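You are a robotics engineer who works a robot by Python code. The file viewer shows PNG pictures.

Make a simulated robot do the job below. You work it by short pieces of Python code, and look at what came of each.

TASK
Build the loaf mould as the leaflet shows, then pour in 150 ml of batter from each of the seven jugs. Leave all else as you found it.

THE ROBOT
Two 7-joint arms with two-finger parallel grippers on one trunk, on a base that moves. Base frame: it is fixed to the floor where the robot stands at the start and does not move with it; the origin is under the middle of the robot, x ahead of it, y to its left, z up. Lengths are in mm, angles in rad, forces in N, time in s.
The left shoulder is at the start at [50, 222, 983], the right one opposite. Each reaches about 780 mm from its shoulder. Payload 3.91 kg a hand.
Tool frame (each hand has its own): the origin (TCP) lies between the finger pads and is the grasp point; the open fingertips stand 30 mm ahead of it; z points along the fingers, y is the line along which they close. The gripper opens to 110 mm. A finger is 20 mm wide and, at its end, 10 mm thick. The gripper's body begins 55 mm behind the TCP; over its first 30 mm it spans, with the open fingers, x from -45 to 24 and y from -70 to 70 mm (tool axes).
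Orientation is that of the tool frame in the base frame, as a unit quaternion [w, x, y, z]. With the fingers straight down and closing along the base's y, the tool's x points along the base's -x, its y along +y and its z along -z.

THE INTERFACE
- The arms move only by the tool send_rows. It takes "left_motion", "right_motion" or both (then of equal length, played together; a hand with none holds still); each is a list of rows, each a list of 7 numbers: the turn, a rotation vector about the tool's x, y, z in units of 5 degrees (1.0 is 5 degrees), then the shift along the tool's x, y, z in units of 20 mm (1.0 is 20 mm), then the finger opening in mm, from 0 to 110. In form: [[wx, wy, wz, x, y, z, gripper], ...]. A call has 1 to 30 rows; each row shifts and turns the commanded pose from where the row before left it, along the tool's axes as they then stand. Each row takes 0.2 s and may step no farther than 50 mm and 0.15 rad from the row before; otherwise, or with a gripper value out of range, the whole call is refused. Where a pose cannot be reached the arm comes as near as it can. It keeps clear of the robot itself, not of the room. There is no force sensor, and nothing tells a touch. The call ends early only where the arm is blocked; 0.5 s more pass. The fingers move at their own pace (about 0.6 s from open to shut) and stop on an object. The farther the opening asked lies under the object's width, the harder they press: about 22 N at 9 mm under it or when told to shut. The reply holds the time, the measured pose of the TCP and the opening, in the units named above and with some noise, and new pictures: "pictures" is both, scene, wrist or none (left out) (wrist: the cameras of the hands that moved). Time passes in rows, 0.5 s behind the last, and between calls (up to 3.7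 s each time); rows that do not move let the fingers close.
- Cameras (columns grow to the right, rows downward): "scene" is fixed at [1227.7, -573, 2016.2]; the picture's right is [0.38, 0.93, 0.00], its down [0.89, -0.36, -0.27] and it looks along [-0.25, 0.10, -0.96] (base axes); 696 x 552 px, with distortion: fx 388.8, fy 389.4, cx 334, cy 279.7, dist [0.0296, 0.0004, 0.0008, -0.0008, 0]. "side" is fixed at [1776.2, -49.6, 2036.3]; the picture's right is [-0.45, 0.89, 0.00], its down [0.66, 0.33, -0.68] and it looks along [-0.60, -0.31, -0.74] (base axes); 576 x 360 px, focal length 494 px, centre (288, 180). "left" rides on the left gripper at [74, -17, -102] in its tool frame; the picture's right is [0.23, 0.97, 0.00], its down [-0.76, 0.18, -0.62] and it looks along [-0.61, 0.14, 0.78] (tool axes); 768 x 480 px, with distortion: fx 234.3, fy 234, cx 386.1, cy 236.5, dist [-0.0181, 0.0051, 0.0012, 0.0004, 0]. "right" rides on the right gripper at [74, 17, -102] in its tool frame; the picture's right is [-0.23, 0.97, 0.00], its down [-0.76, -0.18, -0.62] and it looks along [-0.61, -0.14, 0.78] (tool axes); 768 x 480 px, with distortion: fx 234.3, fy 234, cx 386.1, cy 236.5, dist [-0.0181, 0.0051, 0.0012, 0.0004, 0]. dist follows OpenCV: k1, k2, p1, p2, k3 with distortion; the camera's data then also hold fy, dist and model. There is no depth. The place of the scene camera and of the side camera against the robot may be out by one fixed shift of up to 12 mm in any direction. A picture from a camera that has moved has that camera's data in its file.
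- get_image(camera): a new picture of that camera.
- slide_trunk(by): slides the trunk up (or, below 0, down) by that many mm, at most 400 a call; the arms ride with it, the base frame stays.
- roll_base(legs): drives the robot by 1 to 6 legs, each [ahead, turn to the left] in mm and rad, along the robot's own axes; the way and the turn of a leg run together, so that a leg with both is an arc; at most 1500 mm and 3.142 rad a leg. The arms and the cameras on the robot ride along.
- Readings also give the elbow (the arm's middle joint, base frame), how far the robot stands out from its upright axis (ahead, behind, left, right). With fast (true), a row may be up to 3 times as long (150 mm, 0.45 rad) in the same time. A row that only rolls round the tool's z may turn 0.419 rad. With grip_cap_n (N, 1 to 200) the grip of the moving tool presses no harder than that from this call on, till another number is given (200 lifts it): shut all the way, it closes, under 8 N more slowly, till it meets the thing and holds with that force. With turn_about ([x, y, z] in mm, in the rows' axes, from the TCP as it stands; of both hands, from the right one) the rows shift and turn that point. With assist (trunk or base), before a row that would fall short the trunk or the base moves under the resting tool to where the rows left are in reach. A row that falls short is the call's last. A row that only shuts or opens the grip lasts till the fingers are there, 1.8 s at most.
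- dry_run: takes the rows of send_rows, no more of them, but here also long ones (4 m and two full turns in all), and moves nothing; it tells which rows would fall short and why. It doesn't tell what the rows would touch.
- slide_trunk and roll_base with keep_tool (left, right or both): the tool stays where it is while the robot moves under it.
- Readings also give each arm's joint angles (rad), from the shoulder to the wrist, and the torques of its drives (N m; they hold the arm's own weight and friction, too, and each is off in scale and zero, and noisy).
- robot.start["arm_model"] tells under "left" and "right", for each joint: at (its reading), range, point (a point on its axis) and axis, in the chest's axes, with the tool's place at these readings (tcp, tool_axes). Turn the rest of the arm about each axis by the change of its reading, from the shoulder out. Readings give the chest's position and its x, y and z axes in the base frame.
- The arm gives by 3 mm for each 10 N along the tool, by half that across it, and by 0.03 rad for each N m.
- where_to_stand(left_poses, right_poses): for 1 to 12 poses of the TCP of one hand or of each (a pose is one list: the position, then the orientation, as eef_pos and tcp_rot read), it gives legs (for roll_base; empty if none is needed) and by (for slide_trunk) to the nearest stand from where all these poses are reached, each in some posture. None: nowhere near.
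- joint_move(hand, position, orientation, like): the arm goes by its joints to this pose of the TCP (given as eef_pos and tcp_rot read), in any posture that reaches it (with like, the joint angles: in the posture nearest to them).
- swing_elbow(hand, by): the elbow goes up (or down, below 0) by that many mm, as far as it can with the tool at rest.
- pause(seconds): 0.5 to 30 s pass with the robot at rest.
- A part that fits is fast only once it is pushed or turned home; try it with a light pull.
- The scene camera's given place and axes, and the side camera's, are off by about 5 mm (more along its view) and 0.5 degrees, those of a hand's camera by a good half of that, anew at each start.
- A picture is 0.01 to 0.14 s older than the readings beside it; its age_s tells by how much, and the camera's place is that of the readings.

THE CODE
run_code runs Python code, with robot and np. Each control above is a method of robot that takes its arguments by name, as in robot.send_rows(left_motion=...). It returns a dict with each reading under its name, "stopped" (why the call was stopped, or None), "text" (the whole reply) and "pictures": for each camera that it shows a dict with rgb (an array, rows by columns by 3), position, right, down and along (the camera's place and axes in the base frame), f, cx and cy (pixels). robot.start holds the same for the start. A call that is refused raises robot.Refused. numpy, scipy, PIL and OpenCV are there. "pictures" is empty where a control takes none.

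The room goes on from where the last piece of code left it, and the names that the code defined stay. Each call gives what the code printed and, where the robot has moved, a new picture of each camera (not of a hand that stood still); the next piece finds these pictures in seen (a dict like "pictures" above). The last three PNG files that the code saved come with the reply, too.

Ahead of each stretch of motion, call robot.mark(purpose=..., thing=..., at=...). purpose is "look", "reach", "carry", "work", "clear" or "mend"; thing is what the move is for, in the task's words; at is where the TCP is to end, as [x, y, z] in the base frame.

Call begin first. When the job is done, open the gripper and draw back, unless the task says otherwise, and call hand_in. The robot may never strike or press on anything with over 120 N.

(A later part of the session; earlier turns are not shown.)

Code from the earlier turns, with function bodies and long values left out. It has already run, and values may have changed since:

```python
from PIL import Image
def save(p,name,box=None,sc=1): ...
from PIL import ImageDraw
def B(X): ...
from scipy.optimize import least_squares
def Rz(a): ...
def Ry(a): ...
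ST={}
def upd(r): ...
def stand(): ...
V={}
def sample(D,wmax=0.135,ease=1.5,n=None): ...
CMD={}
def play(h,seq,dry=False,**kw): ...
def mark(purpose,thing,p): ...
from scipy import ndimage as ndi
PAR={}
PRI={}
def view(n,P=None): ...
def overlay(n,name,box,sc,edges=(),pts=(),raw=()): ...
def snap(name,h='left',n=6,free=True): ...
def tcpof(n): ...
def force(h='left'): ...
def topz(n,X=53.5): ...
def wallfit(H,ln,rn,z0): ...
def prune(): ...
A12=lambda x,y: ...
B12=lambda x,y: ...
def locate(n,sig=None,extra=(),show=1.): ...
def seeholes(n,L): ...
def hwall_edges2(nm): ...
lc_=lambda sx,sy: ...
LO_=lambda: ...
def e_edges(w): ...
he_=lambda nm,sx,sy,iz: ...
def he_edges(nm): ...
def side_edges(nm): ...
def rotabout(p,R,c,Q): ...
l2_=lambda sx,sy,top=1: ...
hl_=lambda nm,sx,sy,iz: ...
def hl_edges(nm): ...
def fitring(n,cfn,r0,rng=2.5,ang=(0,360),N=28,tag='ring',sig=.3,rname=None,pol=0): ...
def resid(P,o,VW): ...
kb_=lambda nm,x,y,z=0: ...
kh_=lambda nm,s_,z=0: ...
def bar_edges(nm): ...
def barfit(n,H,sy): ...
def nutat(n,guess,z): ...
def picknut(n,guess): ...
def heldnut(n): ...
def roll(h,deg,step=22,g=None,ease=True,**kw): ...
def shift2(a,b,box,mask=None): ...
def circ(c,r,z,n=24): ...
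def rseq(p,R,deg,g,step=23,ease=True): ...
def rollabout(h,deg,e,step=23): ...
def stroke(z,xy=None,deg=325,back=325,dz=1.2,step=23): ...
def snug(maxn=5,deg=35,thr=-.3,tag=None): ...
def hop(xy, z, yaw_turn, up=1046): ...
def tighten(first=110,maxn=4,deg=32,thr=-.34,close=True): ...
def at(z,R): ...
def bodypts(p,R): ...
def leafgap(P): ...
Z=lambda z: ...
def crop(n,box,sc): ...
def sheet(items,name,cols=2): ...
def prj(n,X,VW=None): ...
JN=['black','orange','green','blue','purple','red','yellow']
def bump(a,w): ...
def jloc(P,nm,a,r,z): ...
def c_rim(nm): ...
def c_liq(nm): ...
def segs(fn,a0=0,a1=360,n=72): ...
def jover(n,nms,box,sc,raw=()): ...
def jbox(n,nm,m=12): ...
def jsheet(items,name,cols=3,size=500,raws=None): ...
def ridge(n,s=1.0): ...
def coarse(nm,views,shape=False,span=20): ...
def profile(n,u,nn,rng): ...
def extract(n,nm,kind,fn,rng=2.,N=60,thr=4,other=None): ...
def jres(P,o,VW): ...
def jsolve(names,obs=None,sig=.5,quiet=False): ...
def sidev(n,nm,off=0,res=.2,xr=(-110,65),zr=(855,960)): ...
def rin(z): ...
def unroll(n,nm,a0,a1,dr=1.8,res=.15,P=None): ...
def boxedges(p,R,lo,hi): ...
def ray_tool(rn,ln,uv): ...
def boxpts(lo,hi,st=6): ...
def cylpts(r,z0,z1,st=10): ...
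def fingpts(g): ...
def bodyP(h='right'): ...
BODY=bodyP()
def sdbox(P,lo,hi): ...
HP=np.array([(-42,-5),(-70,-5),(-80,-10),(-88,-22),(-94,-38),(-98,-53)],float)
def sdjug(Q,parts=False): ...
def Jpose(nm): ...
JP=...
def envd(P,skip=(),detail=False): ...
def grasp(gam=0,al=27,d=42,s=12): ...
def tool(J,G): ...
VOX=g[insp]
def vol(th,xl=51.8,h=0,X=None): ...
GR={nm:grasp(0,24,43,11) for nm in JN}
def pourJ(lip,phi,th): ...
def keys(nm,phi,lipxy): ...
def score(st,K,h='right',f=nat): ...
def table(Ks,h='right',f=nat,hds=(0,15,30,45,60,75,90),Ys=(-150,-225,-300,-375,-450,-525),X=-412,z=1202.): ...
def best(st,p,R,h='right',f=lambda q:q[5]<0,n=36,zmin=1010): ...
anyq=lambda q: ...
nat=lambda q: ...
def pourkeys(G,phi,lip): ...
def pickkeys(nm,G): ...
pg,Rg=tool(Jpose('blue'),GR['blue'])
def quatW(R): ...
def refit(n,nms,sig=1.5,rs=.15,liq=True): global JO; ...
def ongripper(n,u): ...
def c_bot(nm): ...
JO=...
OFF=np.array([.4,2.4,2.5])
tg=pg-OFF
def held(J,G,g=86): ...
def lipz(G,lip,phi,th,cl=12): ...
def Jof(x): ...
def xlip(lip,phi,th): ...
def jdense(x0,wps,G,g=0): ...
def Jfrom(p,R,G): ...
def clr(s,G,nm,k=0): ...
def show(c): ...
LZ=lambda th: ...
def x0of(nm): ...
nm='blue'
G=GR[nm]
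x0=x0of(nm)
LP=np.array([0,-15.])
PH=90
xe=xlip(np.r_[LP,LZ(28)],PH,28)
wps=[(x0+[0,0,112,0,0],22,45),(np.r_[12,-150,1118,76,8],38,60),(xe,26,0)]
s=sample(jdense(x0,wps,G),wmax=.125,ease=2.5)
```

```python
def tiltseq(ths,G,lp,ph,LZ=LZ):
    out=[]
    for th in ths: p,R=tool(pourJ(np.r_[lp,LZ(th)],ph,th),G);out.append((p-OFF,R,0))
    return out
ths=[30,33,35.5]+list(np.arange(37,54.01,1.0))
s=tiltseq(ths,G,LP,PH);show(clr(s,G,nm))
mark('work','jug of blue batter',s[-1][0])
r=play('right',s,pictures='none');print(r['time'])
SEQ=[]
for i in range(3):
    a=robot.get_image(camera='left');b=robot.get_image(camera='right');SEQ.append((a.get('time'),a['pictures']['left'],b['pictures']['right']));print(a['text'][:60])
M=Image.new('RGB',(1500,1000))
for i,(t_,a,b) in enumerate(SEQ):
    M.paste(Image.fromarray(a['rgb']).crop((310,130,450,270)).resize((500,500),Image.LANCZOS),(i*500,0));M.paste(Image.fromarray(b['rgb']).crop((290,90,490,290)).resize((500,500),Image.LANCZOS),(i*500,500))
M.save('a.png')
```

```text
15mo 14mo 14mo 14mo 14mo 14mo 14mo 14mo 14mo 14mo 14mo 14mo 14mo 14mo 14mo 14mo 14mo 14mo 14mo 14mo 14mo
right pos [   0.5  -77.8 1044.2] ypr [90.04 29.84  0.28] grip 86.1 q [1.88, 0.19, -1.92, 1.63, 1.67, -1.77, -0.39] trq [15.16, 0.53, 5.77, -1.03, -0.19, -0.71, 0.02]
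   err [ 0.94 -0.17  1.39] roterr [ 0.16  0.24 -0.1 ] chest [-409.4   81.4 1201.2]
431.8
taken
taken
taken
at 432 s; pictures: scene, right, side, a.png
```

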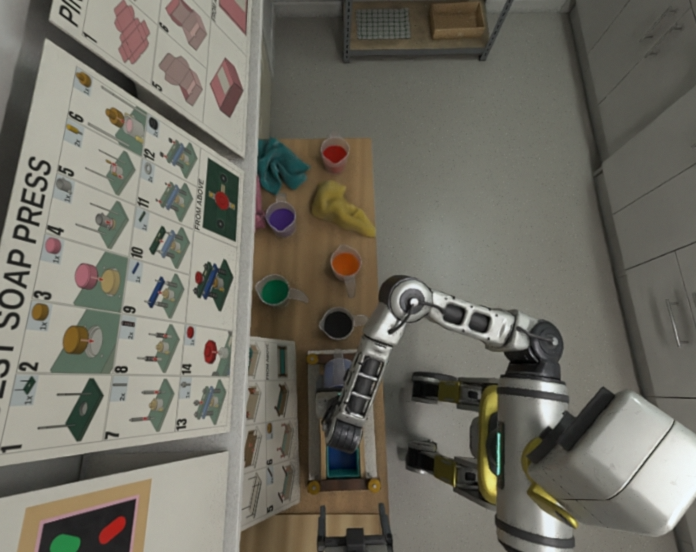

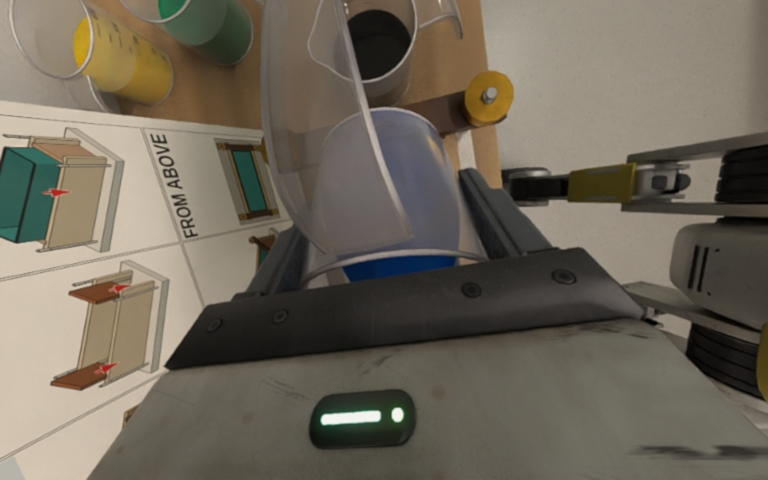

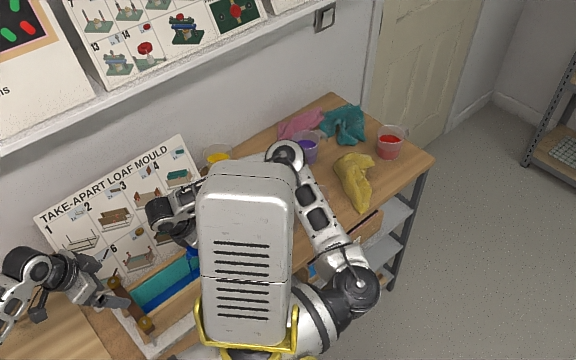

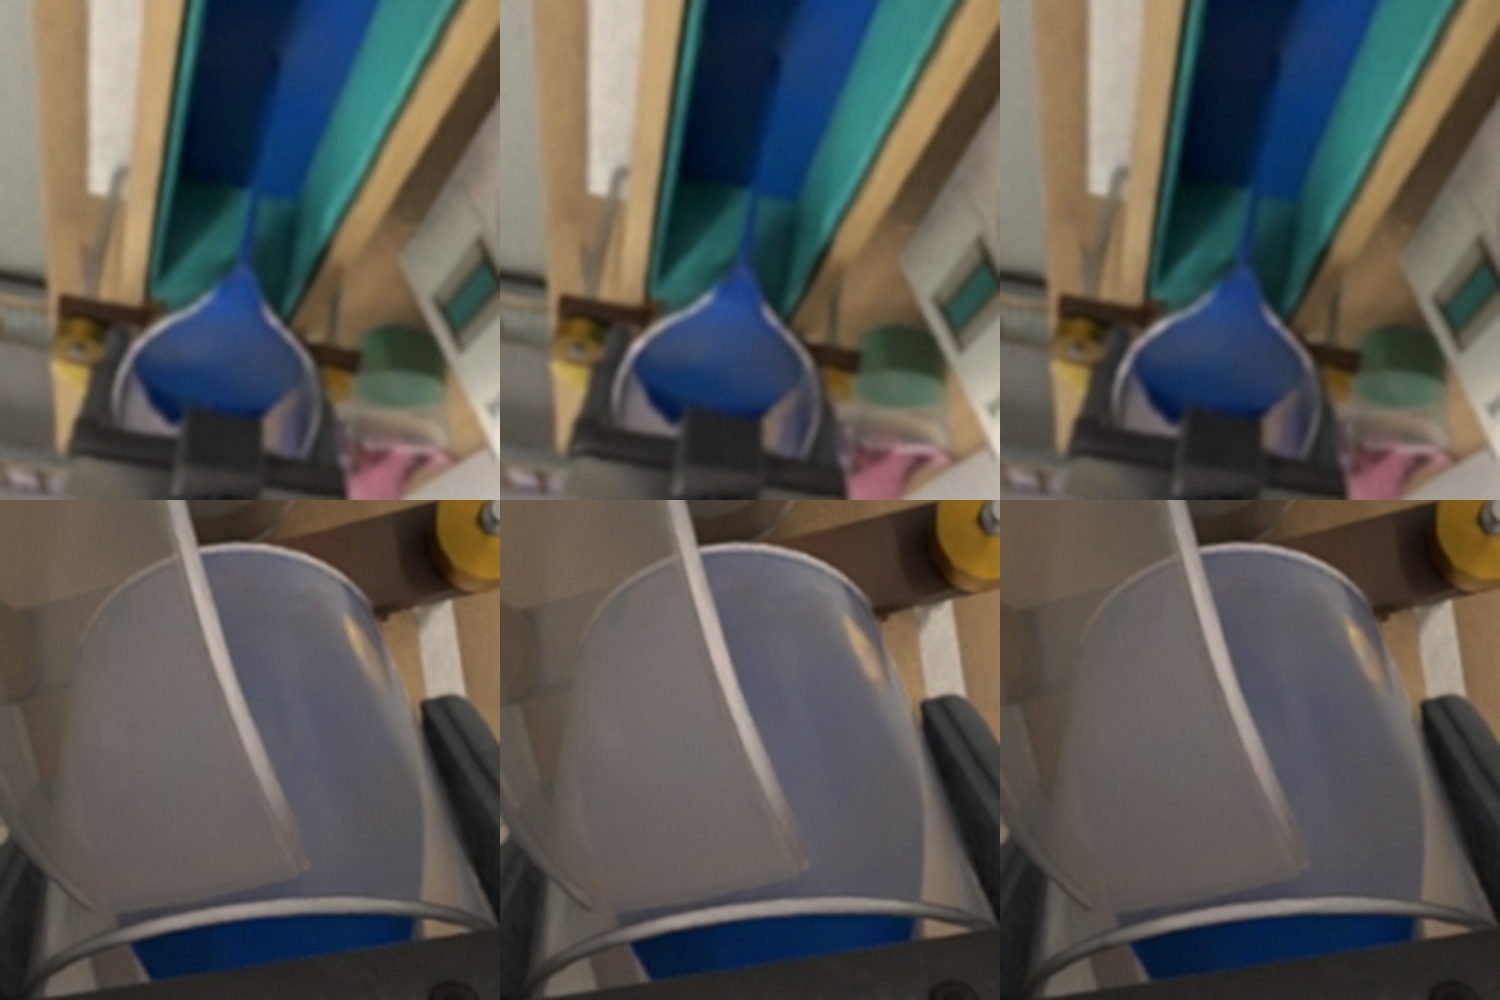

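```python
snap('r89','right',8);snap('l89','left',8,free=False);print(ST['time'])
# jug pose in the tool, fitted in r87 (standing) with rim, foot and batter's edge
n='r87';PRI['v_'+n]=(np.zeros(6),np.array([3.]*3+[.15]*3));PAR['v_r87']=PAR['v_r86'].copy()
for rng in(4,2):
    JO=[o for o in JO if o['n']!=n]
    for m_ in('blue','green'):
        extract(n,m_,'ridge',c_rim(m_),rng,thr=3);extract(n,m_,'edge',c_liq(m_),rng,other=[c_rim(m_)],thr=1.5)
    jsolve(['v_'+n],[o for o in JO if o['n']==n],quiet=True)
o,Rc=view('r87');c,Rj=Jpose('blue');CJ=(Rj.T@(o-c),Rj.T@Rc);print('camera in jug frame',CJ[0].round(1),tcpof('r87')[0]-CMD['right'][0] if 0 else '')
def prjJ(n,Q,CJ): return prj(n,Q,{n:CJ})
def waterline(th,h,xl=51.8,zf=-81.8):
    # h: height of the surface above the lip
    t=np.radians(th);a=np.radians(np.linspace(-180,180,181));z=np.zeros_like(a)
    for i in range(8):
        r=42.9+.054*z+8.9*bump(np.degrees(a),29.5)*np.clip(1+z/30,0,1)**2;z=np.clip((h+(r*np.cos(a)-xl)*np.sin(t))/np.cos(t),zf,3)
    x=r*np.cos(a);y=r*np.sin(a)
    if th>1:
        x0=xl+(zf*np.cos(t)-h)/np.sin(t);m=z<=zf+1e-6;x[m]=x0;w=np.sqrt(max(0,38.5**2-x0**2));y[m]=np.clip(y[m],-w,w)
    return np.c_[x,y,z]
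def enh(n,box,sc):
    a=V[n]['rgb'].astype(float);g=(a[...,2]-a[...,0]);g=np.clip((g+25)/60*255,0,255).astype('u1');im=Image.fromarray(g).crop(box);return im.resize((int(im.width*sc),int(im.height*sc)),Image.BICUBIC).convert('RGB')
def drawJ(im,n,box,sc,curves,CJ):
    d=ImageDraw.Draw(im)
    for Q,col in curves: d.line([tuple(x) for x in (prjJ(n,Q,CJ)+.5-np.array(box[:2]))*sc],fill=col)
    return im
box=(290,90,490,290);M=Image.new('RGB',(1600,800))
M.paste(drawJ(enh('r89',box,4),'r89',box,4,[(waterline(54,h),col) for h,col in((0,'cyan'),(5,'yellow'),(10,'red'))],CJ),(0,0))
M.paste(drawJ(enh('r88',box,4),'r88',box,4,[(waterline(28,(-39)*np.cos(np.radians(28))+51.8*np.sin(np.radians(28))),'cyan')],CJ),(800,0));M.save('a.png')
overlay('l89','b.png',(330,110,450,260),8,edges=[((0,-15,1018),(0,-15,890)),((0,5,1018),(0,5,890),'yellow')]+[((-36,-124,z),(36,-124,z),'red') for z in(887,895)])
```

```text
r89 read-cmd [ 0.94 -0.17  1.39] cam-cmd [0.33 0.96 1.37] rot [ 0.14  0.19 -0.07]
l89 read-cmd [0.27 0.56 0.3 ] cam-cmd [1.23 0.56 2.53] rot [0.05 0.15 0.52]
431.8
camera in jug frame [-110.1   15.8   29.5]
at 432 s; pictures: a.png, b.png
```

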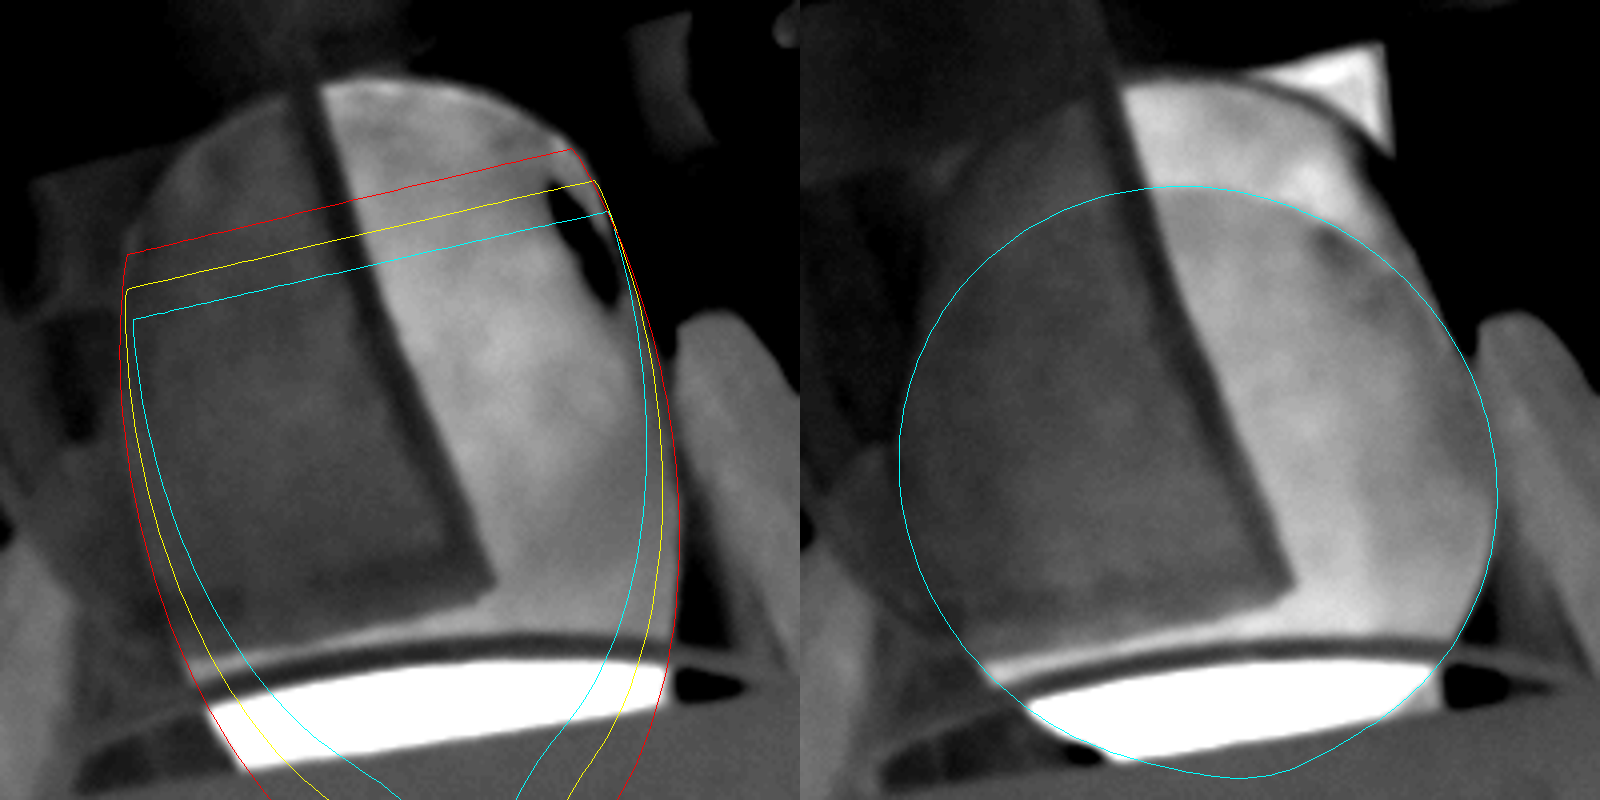

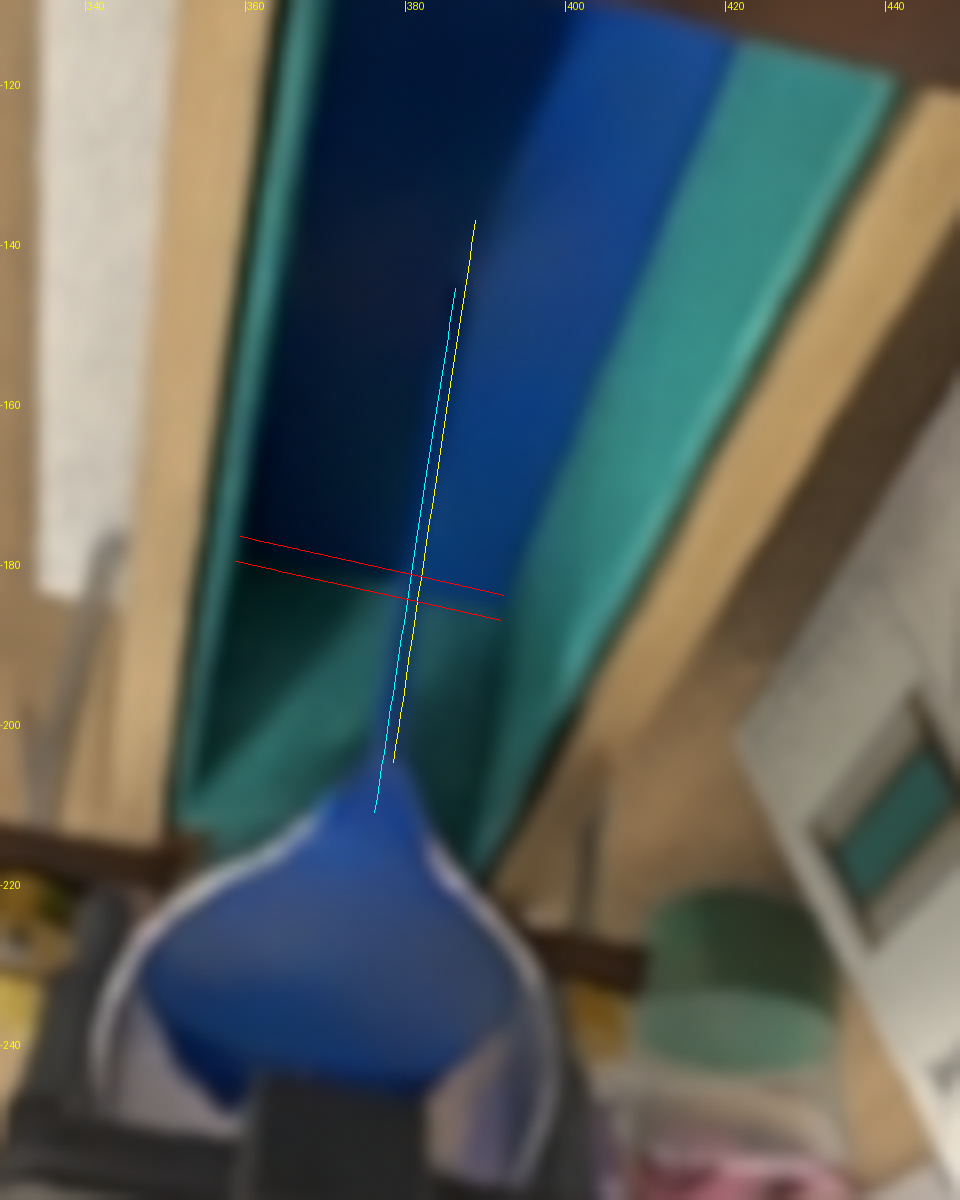

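```python
def wl_pts(a_deg,th,h,xl=51.8):
    t=np.radians(th);a=np.radians(a_deg);z=np.zeros_like(a)
    for i in range(8):
        r=42.9+.054*z+8.9*bump(a_deg,29.5)*np.clip(1+z/30,0,1)**2;z=np.clip((h+(r*np.cos(a)-xl)*np.sin(t))/np.cos(t),-120,20)
    return np.c_[r*np.cos(a),r*np.sin(a),z]
HT=np.arange(-70,20,.25)
def volf(th,h):
    t=np.radians(th);d=VOX[:,2]*np.cos(t)-(VOX[:,0]-51.8)*np.sin(t);return np.clip((h-d)/.5+.5,0,1).sum()*.125/1000
def fitwl(n,th,h0,CJ,fit_th=False,rngs=(7,3,2),show=None,thr=2.):
    x=np.array([h0,th],float)
    for rng in rngs:
        a=np.arange(-178,180,2.);Q=wl_pts(a,x[1],x[0]);U=prjJ(n,Q,CJ);U2=prjJ(n,wl_pts(a+.3,x[1],x[0]),CJ)
        rimU=prjJ(n,np.c_[43.8*np.cos(np.radians(np.arange(90,270.))),43.8*np.sin(np.radians(np.arange(90,270.))),np.zeros(180)],CJ)
        hU=prjJ(n,np.array([[p_[0],y,p_[1]+1.5] for p_ in np.vstack([np.linspace(HP[i],HP[i+1],40) for i in range(3)]) for y in(-15,15)]),CJ);O_=[]
        for ai,q,u,u2 in zip(a,Q,U,U2):
            if q[2]<-78 or q[2]>-1 or ongripper(n,u+[0,3]) or np.linalg.norm(rimU-u,axis=1).min()<6 or np.linalg.norm(hU-u,axis=1).min()<6: continue
            d=(u2-u)/np.linalg.norm(u2-u);nn=np.array([-d[1],d[0]]);s_=np.arange(-rng-1.5,rng+1.51,.1);pr=np.mean([profile(n,u+k*d,nn,rng)[1] for k in(-1,0,1)],0)
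            g=np.linalg.norm(ndi.gaussian_filter1d(pr,7,axis=0,order=1,mode='nearest'),axis=1)*10;i=15+np.argmax(g[15:-15])
            if g[i]>thr and 15<i<len(s_)-16: O_.append((ai,u+s_[i]*nn,nn,min(g[i],12)))
        A=np.array([o[0] for o in O_]);UV=np.array([o[1] for o in O_]);NN=np.array([o[2] for o in O_]);Wt=np.array([o[3] for o in O_])/8
        f=lambda y:((prjJ(n,wl_pts(A,y[1] if fit_th else th,y[0]),CJ)-UV)*NN).sum(1)*Wt
        r=least_squares(f,x if fit_th else x[:1],loss='soft_l1',f_scale=.3);x[:len(r.x)]=r.x
    if show:
        box=(290,90,490,290);im=drawJ(crop(n,box,5),n,box,5,[(waterline(x[1],x[0]),'cyan')],CJ);d=ImageDraw.Draw(im)
        for u in UV: u=(u+.5-box[:2])*5;d.ellipse([u[0]-1.5,u[1]-1.5,u[0]+1.5,u[1]+1.5],fill='red')
        im.save(show)
    v=volf(x[1],x[0]);print(n,'h %.2f th %.2f V %.1f n %d rms %.2f'%(x[0],x[1],v,len(A),np.sqrt(np.mean(r.fun**2))));return x[0],v
fitwl('r87',0,-39,CJ);fitwl('r87',0,-39,CJ,True);fitwl('r88',28,-10,CJ);fitwl('r88',28,-10,CJ,True)
fitwl('r89',54,10,CJ,show='a.png');fitwl('r89',54,10,CJ,True,show='b.png')
```

```text
r87 h -38.92 th 0.00 V 211.8 n 108 rms 0.83
r87 h -39.33 th -0.71 V 212.9 n 107 rms 0.71
r88 h -10.38 th 28.00 V 211.5 n 75 rms 1.02
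r88 h -10.52 th 27.86 V 211.6 n 75 rms 1.02
r89 h 10.03 th 54.00 V 153.8 n 31 rms 1.05
r89 h -4.13 th 35.32 V 200.3 n 48 rms 1.36
at 432 s; pictures: a.png, b.png
```

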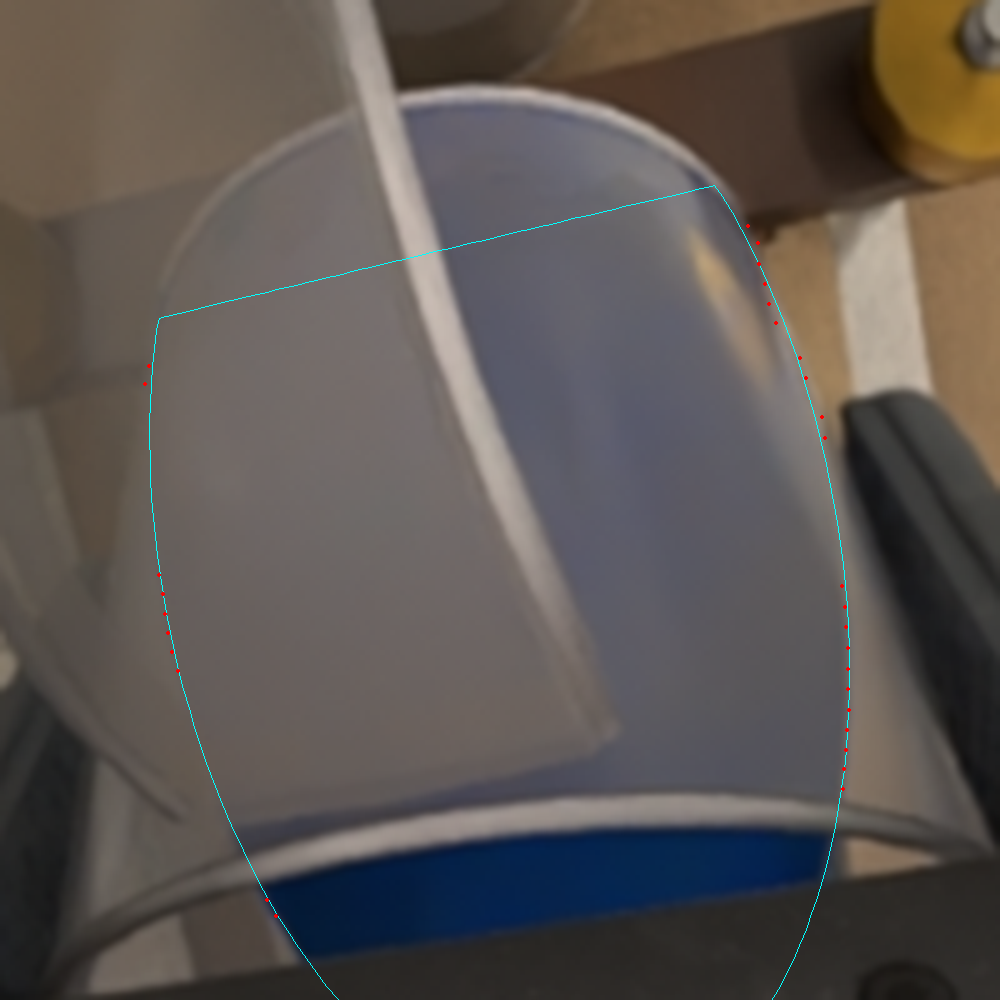

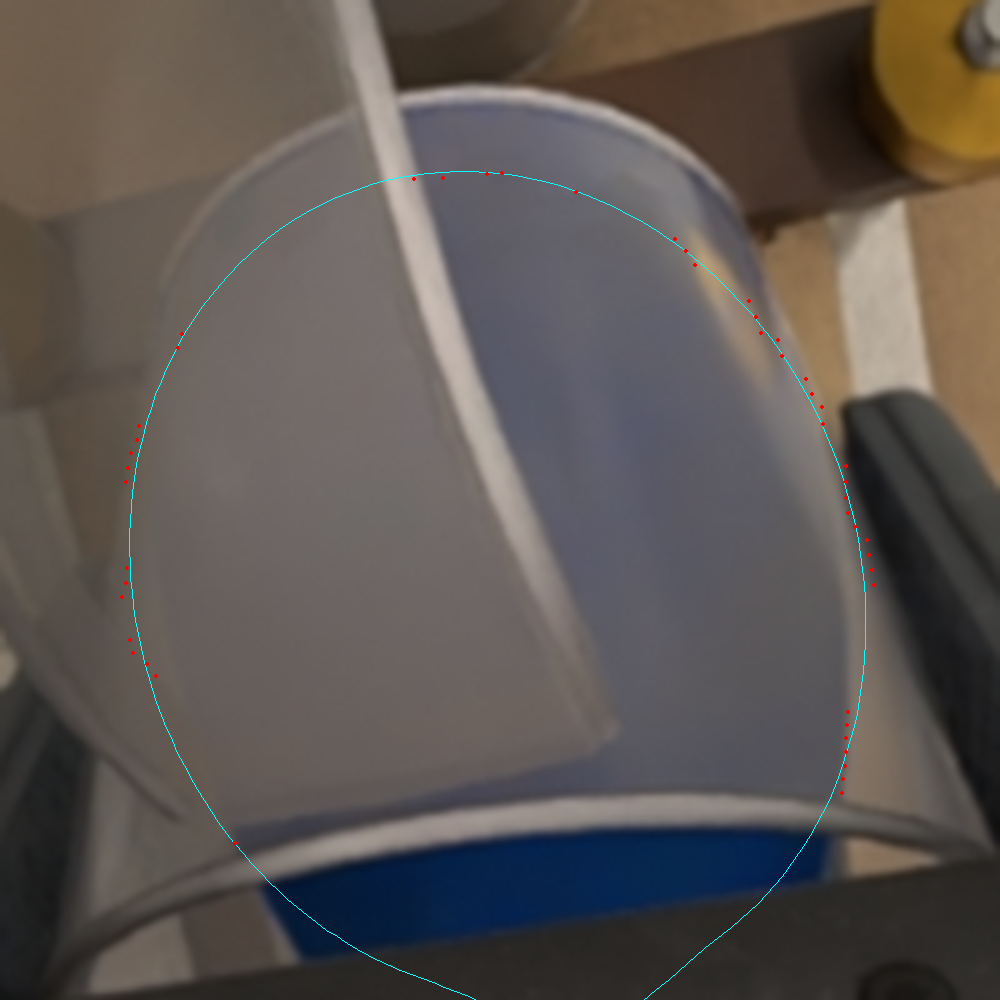

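```python
LOG=[(431.8,54,'r89','l89')]
def meas(tag,th,h0,t):
    snap('r'+tag,'right',6,free=False);snap('l'+tag,'left',6,free=False);LOG.append((t,th,'r'+tag,'l'+tag))
    return fitwl('r'+tag,th,h0,CJ,rngs=(5,3,2))
h=9
for i in range(2):
    r=upd(robot.pause(seconds=1.0));print(r['time']);h,v=meas('90_%d'%i,54,h-1,r['time'])
def strip(log,name):
    M=Image.new('RGB',(500*len(log),1000))
    for i,(t_,th,a,b) in enumerate(log):
        M.paste(Image.fromarray(V[b]['rgb']).crop((325,120,445,240)).resize((500,500),Image.LANCZOS),(i*500,0));M.paste(Image.fromarray(V[a]['rgb']).crop((290,90,490,290)).resize((500,500),Image.LANCZOS),(i*500,500))
    M.save(name)
strip(LOG,'a.png')
```

```text
432.9
r90_0 read-cmd [ 0.94 -0.17  1.39] cam-cmd [0.3  1.12 1.18] rot [ 0.17  0.14 -0.07]
l90_0 read-cmd [0.28 0.24 0.5 ] cam-cmd [1.26 0.55 2.37] rot [0.03 0.12 0.46]
r90_0 h 8.04 th 54.00 V 139.8 n 34 rms 0.85
433.9
r90_1 read-cmd [ 0.94 -0.17  1.49] cam-cmd [0.41 1.15 1.28] rot [ 0.16  0.14 -0.06]
l90_1 read-cmd [0.34 0.37 0.5 ] cam-cmd [1.27 0.54 2.38] rot [0.03 0.12 0.46]
r90_1 h 6.96 th 54.00 V 132.3 n 36 rms 0.96
at 434 s; pictures: scene, side, a.png
```

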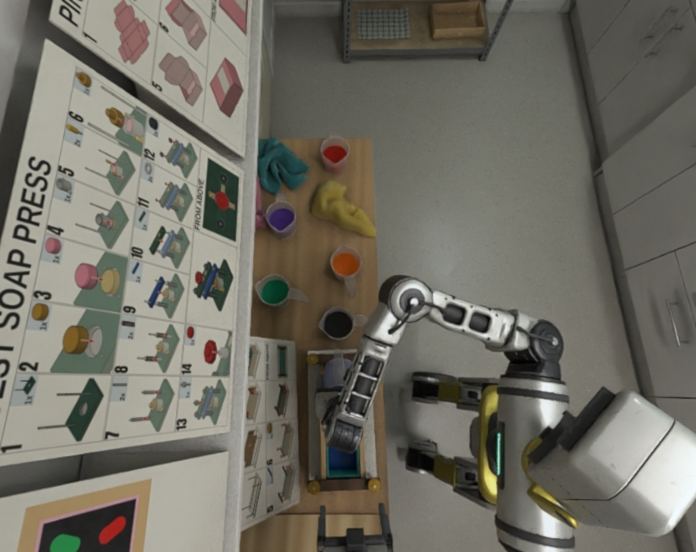

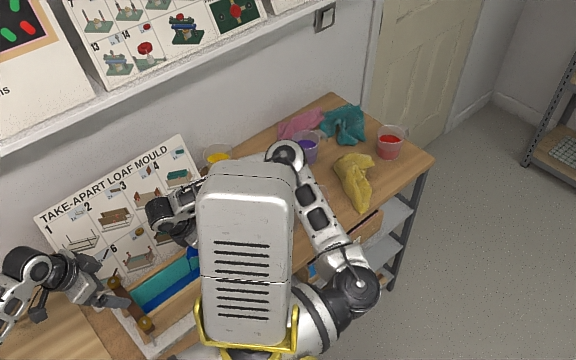

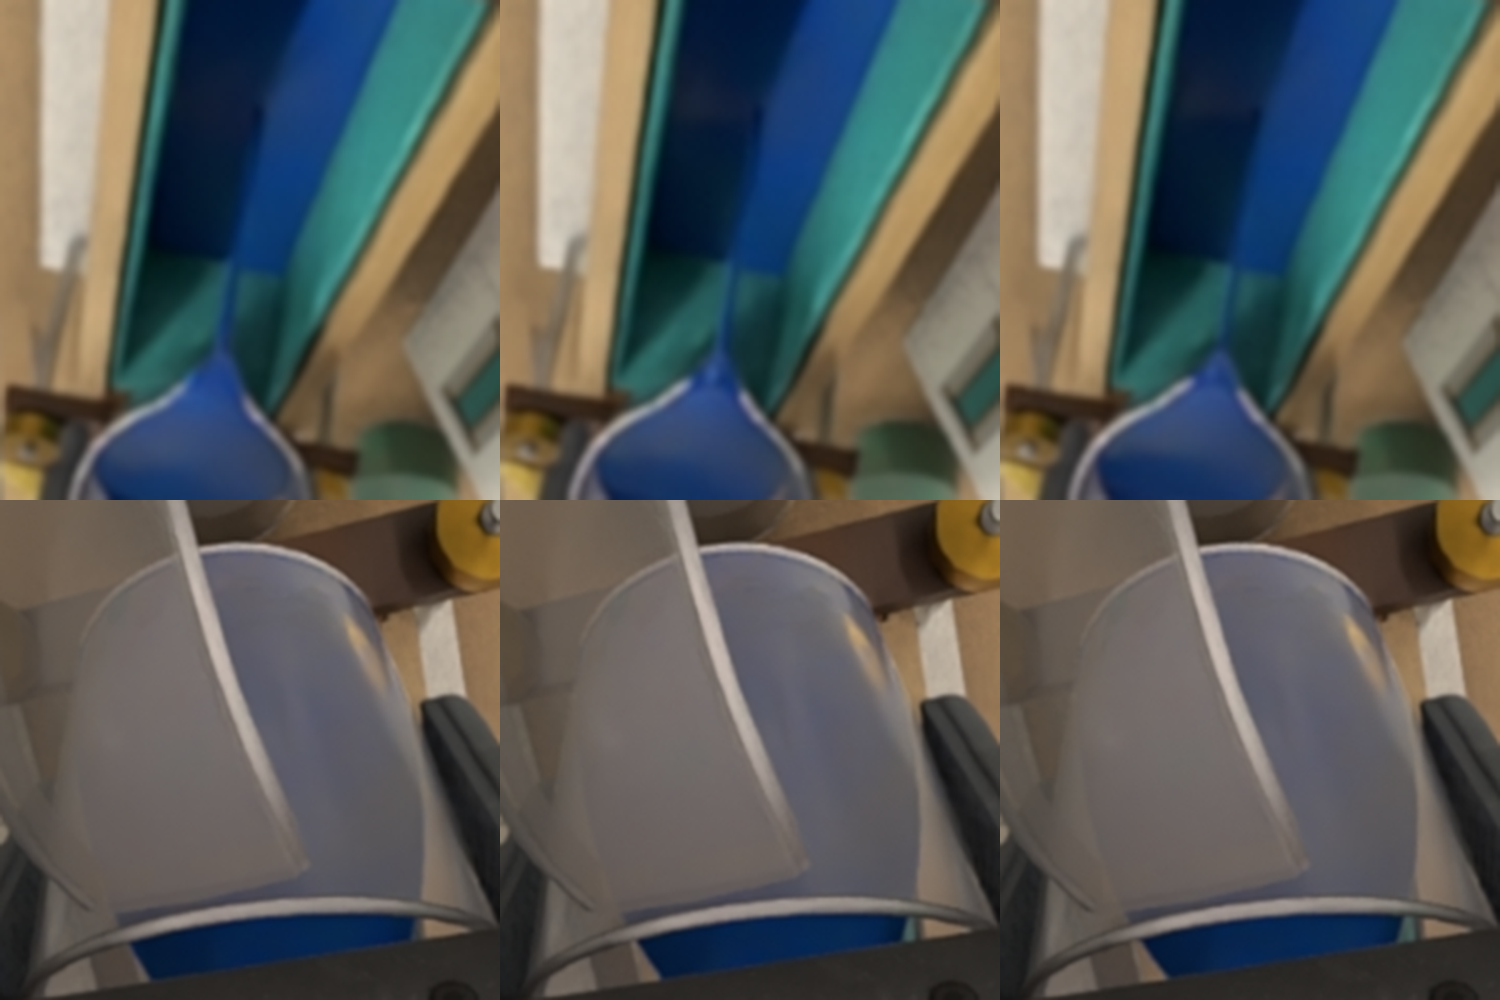

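```python
from scipy.interpolate import RegularGridInterpolator as RGI
THS=np.arange(0,92,2.);VS=np.arange(2,260,2.);HTAB=[]
sub=VOX[::3]
for th in THS:
    t=np.radians(th);d=np.sort(sub[:,2]*np.cos(t)-(sub[:,0]-51.8)*np.sin(t));d=ndi.uniform_filter1d(d,8001,mode='nearest');HTAB.append(d[(VS*1000/.125/3).astype(int)])
HF=RGI((THS,VS),np.array(HTAB),bounds_error=False,fill_value=None)
def simpour(V0,tt,th,k,n,h0=0,dt=.02,T=None):
    ts=np.arange(0,(T or tt[-1])+1e-9,dt);thi=np.interp(ts,tt,th);V_=V0;out=[]
    for a in thi: out.append(V_);V_-=dt*k*(max(0,float(HF((a,V_)))-h0)/8)**n
    return ts,np.array(out),thi
def sched(th0,ths,t0=0): return list(t0+.25+.2*np.arange(len(ths)+1)),[th0]+list(ths)
tt,thh=sched(28,ths);Tend=len(ths)*.2+.5
data=[(Tend,153.8),(Tend+1.08,139.8),(Tend+2.1,132.3)]
def f(x,h0):
    ts,Vv,_=simpour(211.8,tt,thh,x[0],x[1],h0,T=Tend+2.2,dt=.04);return [np.interp(t,ts,Vv)-v for t,v in data]
for h0 in(0,2,4):
    r=least_squares(f,[9,3],args=(h0,));print(h0,r.x,r.fun)
for th in(60,62,64,66,68,70,74): print(th,[round(float(HF((th,v))),1) for v in(130,100,80,62)],envd(held(pourJ(np.r_[LP,LZ(th)],90,th),G),(nm,)),(lambda b:b and (round(b[0],2),b[1].round(2)))(best(stand(),*tool(pourJ(np.r_[LP,LZ(th)],90,th),G),'right',nat)))
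```

```text
0 [8.43 4.54] [ 0.27 -0.73  0.47]
2 [23.45  3.56] [ 0.29 -0.8   0.52]
4 [49.92  2.57] [ 0.34 -0.94  0.63]
60 [12.8, 8.2, 4.8, 1.5] (np.float64(15.0), 'mould') (np.float64(0.37), array([ 2.08, -0.  , -2.19,  1.58,  1.89, -1.6 , -0.41]))
62 [14.8, 10.2, 6.8, 3.5] (np.float64(15.2), 'mould') (np.float64(0.37), array([ 2.06, -0.02, -2.18,  1.57,  1.87, -1.64, -0.4 ]))
64 [16.8, 12.1, 8.8, 5.5] (np.float64(15.5), 'mould') (np.float64(0.33), array([ 2.04, -0.04, -2.17,  1.55,  1.85, -1.67, -0.39]))
66 [18.7, 14.0, 10.7, 7.4] (np.float64(15.7), 'mould') (np.float64(0.3), array([ 2.02, -0.05, -2.17,  1.54,  1.83, -1.71, -0.38]))
68 [20.6, 15.9, 12.5, 9.3] (np.float64(18.2), 'mould') (np.float64(0.26), array([ 2.1 , -0.14, -2.28,  1.52,  1.93, -1.64, -0.41]))
70 [22.4, 17.7, 14.4, 11.1] (np.float64(20.4), 'mould') (np.float64(0.25), array([ 2.08, -0.15, -2.27,  1.51,  1.91, -1.68, -0.41]))
74 [26.0, 21.3, 17.9, 14.7] (np.float64(25.2), 'mould') (np.float64(0.22), array([ 2.05, -0.18, -2.25,  1.47,  1.88, -1.76, -0.4 ]))
at 434 s; pictures: none, as the robot has not moved
```

```python
ths2=list(np.arange(55,66.01,1.0));tt,thh=sched(54,ths2);Te=len(ths2)*.2+.5
ts,Vv,_=simpour(132.3,tt,thh,23.45,3.56,2,T=Te+3);print([round(np.interp(Te+x,ts,Vv),1) for x in(0,.5,1,2,3)])
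s=tiltseq(ths2,G,LP,PH)
r=play('right',s);print(r['time'])
h,v=meas('91',66,float(HF((66,np.interp(Te,ts,Vv)))),r['time']);fitwl('r91',66,h,CJ,rngs=(3,2),show='b.png')
strip(LOG[-2:],'a.png')
```

```text
[np.float64(73.0), np.float64(66.4), np.float64(62.5), np.float64(58.0), np.float64(55.3)]
right pos [  -0.4  -70.4 1038.7] ypr [90.34 41.69  0.23] grip 86.0 q [1.95, -0.0, -2.1, 1.55, 1.74, -1.78, -0.37] trq [14.39, 0.96, 4.42, -1.35, -0.22, -0.74, 0.0]
   err [0.01 0.28 0.46] roterr [0.31 0.17 0.18] chest [-410.2   81.6 1202. ]
436.6
r91 read-cmd [0.01 0.28 0.46] cam-cmd [0.22 1.66 1.36] rot [0.27 0.18 0.23]
l91 read-cmd [0.21 0.43 0.6 ] cam-cmd [1.24 0.64 2.38] rot [-0.02  0.08  0.36]
r91 h 7.70 th 66.00 V 63.6 n 25 rms 0.40
r91 h 7.67 th 66.00 V 63.4 n 26 rms 0.47
at 438 s; pictures: scene, right, side, b.png, a.png
```

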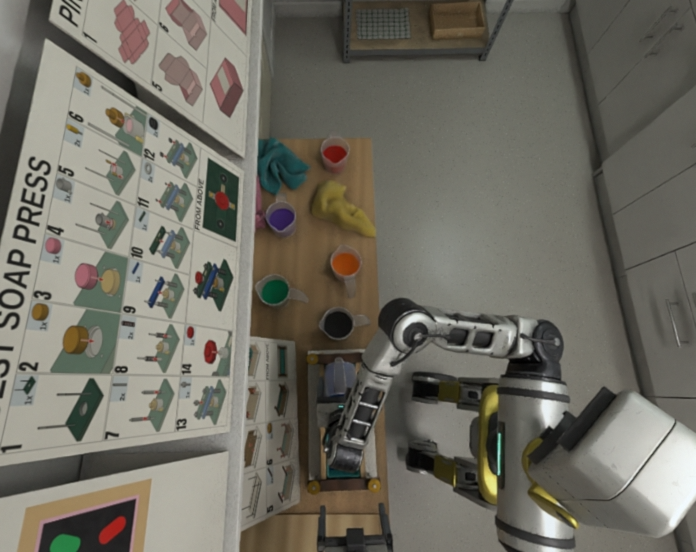

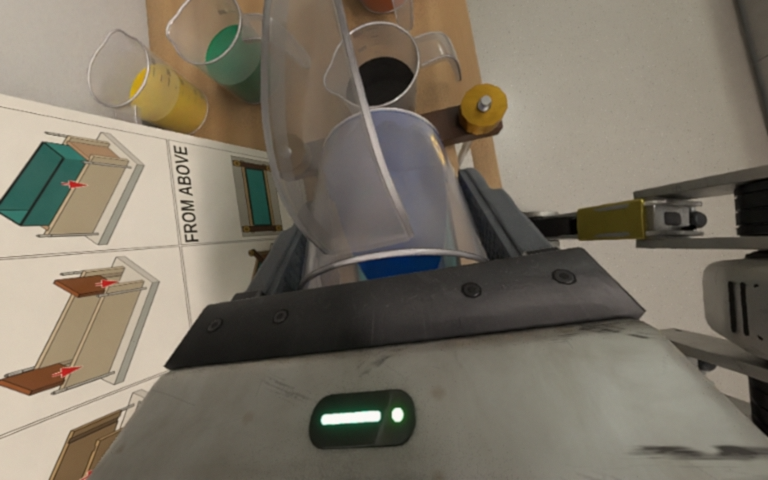

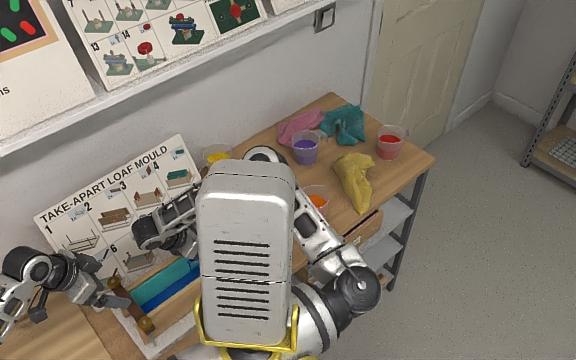

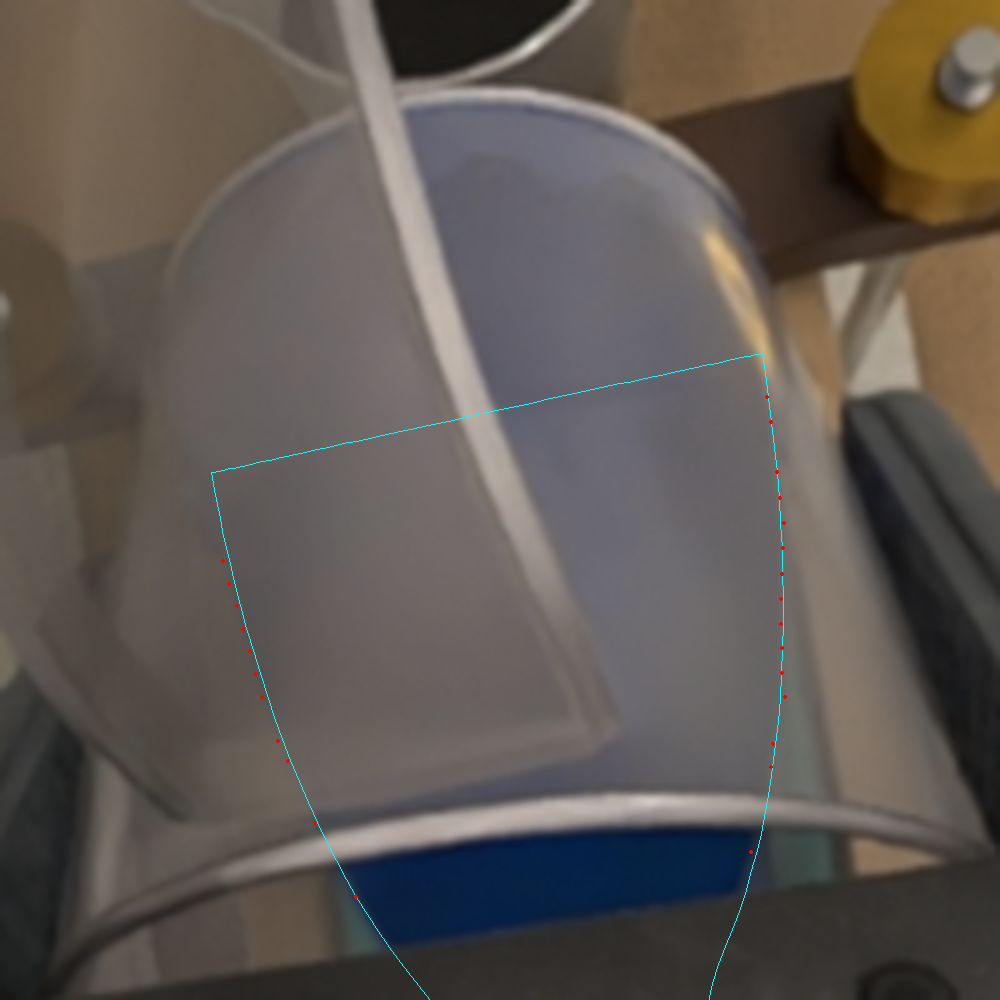

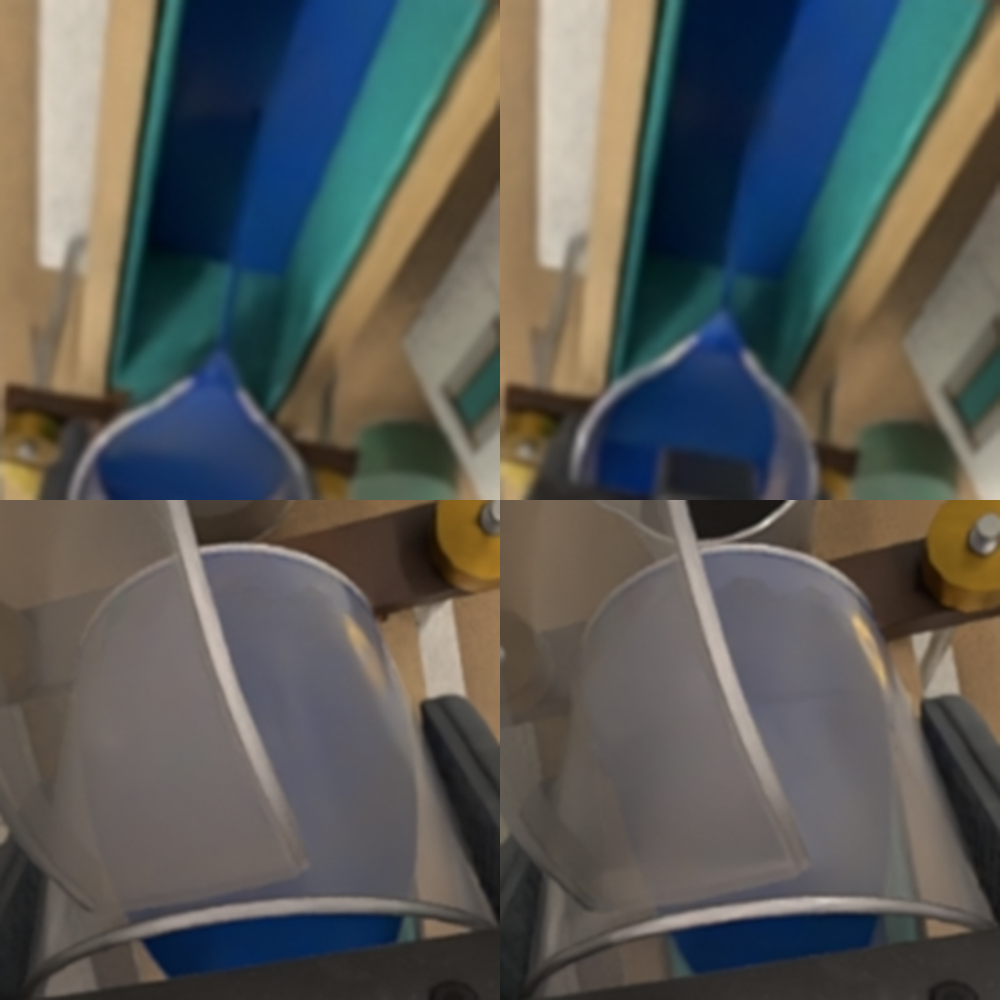

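```python
s=tiltseq([61,54,46,38,30,23,18,15],G,LP,PH);show(clr(s,G,nm))
r=play('right',s);print(r['time'])
h,v=meas('92',15,float(HF((15,62))),r['time']);fitwl('r92',15,h,CJ,rngs=(3,2),show='b.png')
strip(LOG[-2:],'a.png')
```

```text
15mo 14mo 14mo 14mo 15mo 15mo 15mo 15mo
right pos [  -0.4  -80.4 1046.3] ypr [90.11 -9.07  0.11] grip 85.6 q [1.85, 0.59, -1.82, 1.77, 1.87, -1.31, -0.62] trq [14.01, -0.56, 6.46, -0.42, 0.07, 0.11, 0.06]
   err [-0.02  0.69  0.86] roterr [0.07 0.11 0.13] chest [-410.1   81.3 1202.4]
439.7
r92 read-cmd [-0.02  0.69  0.86] cam-cmd [-0.34  1.65  0.64] rot [ 0.03 -0.02  0.1 ]
l92 read-cmd [0.28 0.24 0.6 ] cam-cmd [1.28 0.54 2.49] rot [-0.03  0.13  0.34]
r92 h -51.72 th 15.00 V 68.6 n 113 rms 0.73
r92 h -51.70 th 15.00 V 68.7 n 114 rms 0.73
at 440 s; pictures: scene, right, side, b.png, a.png
```

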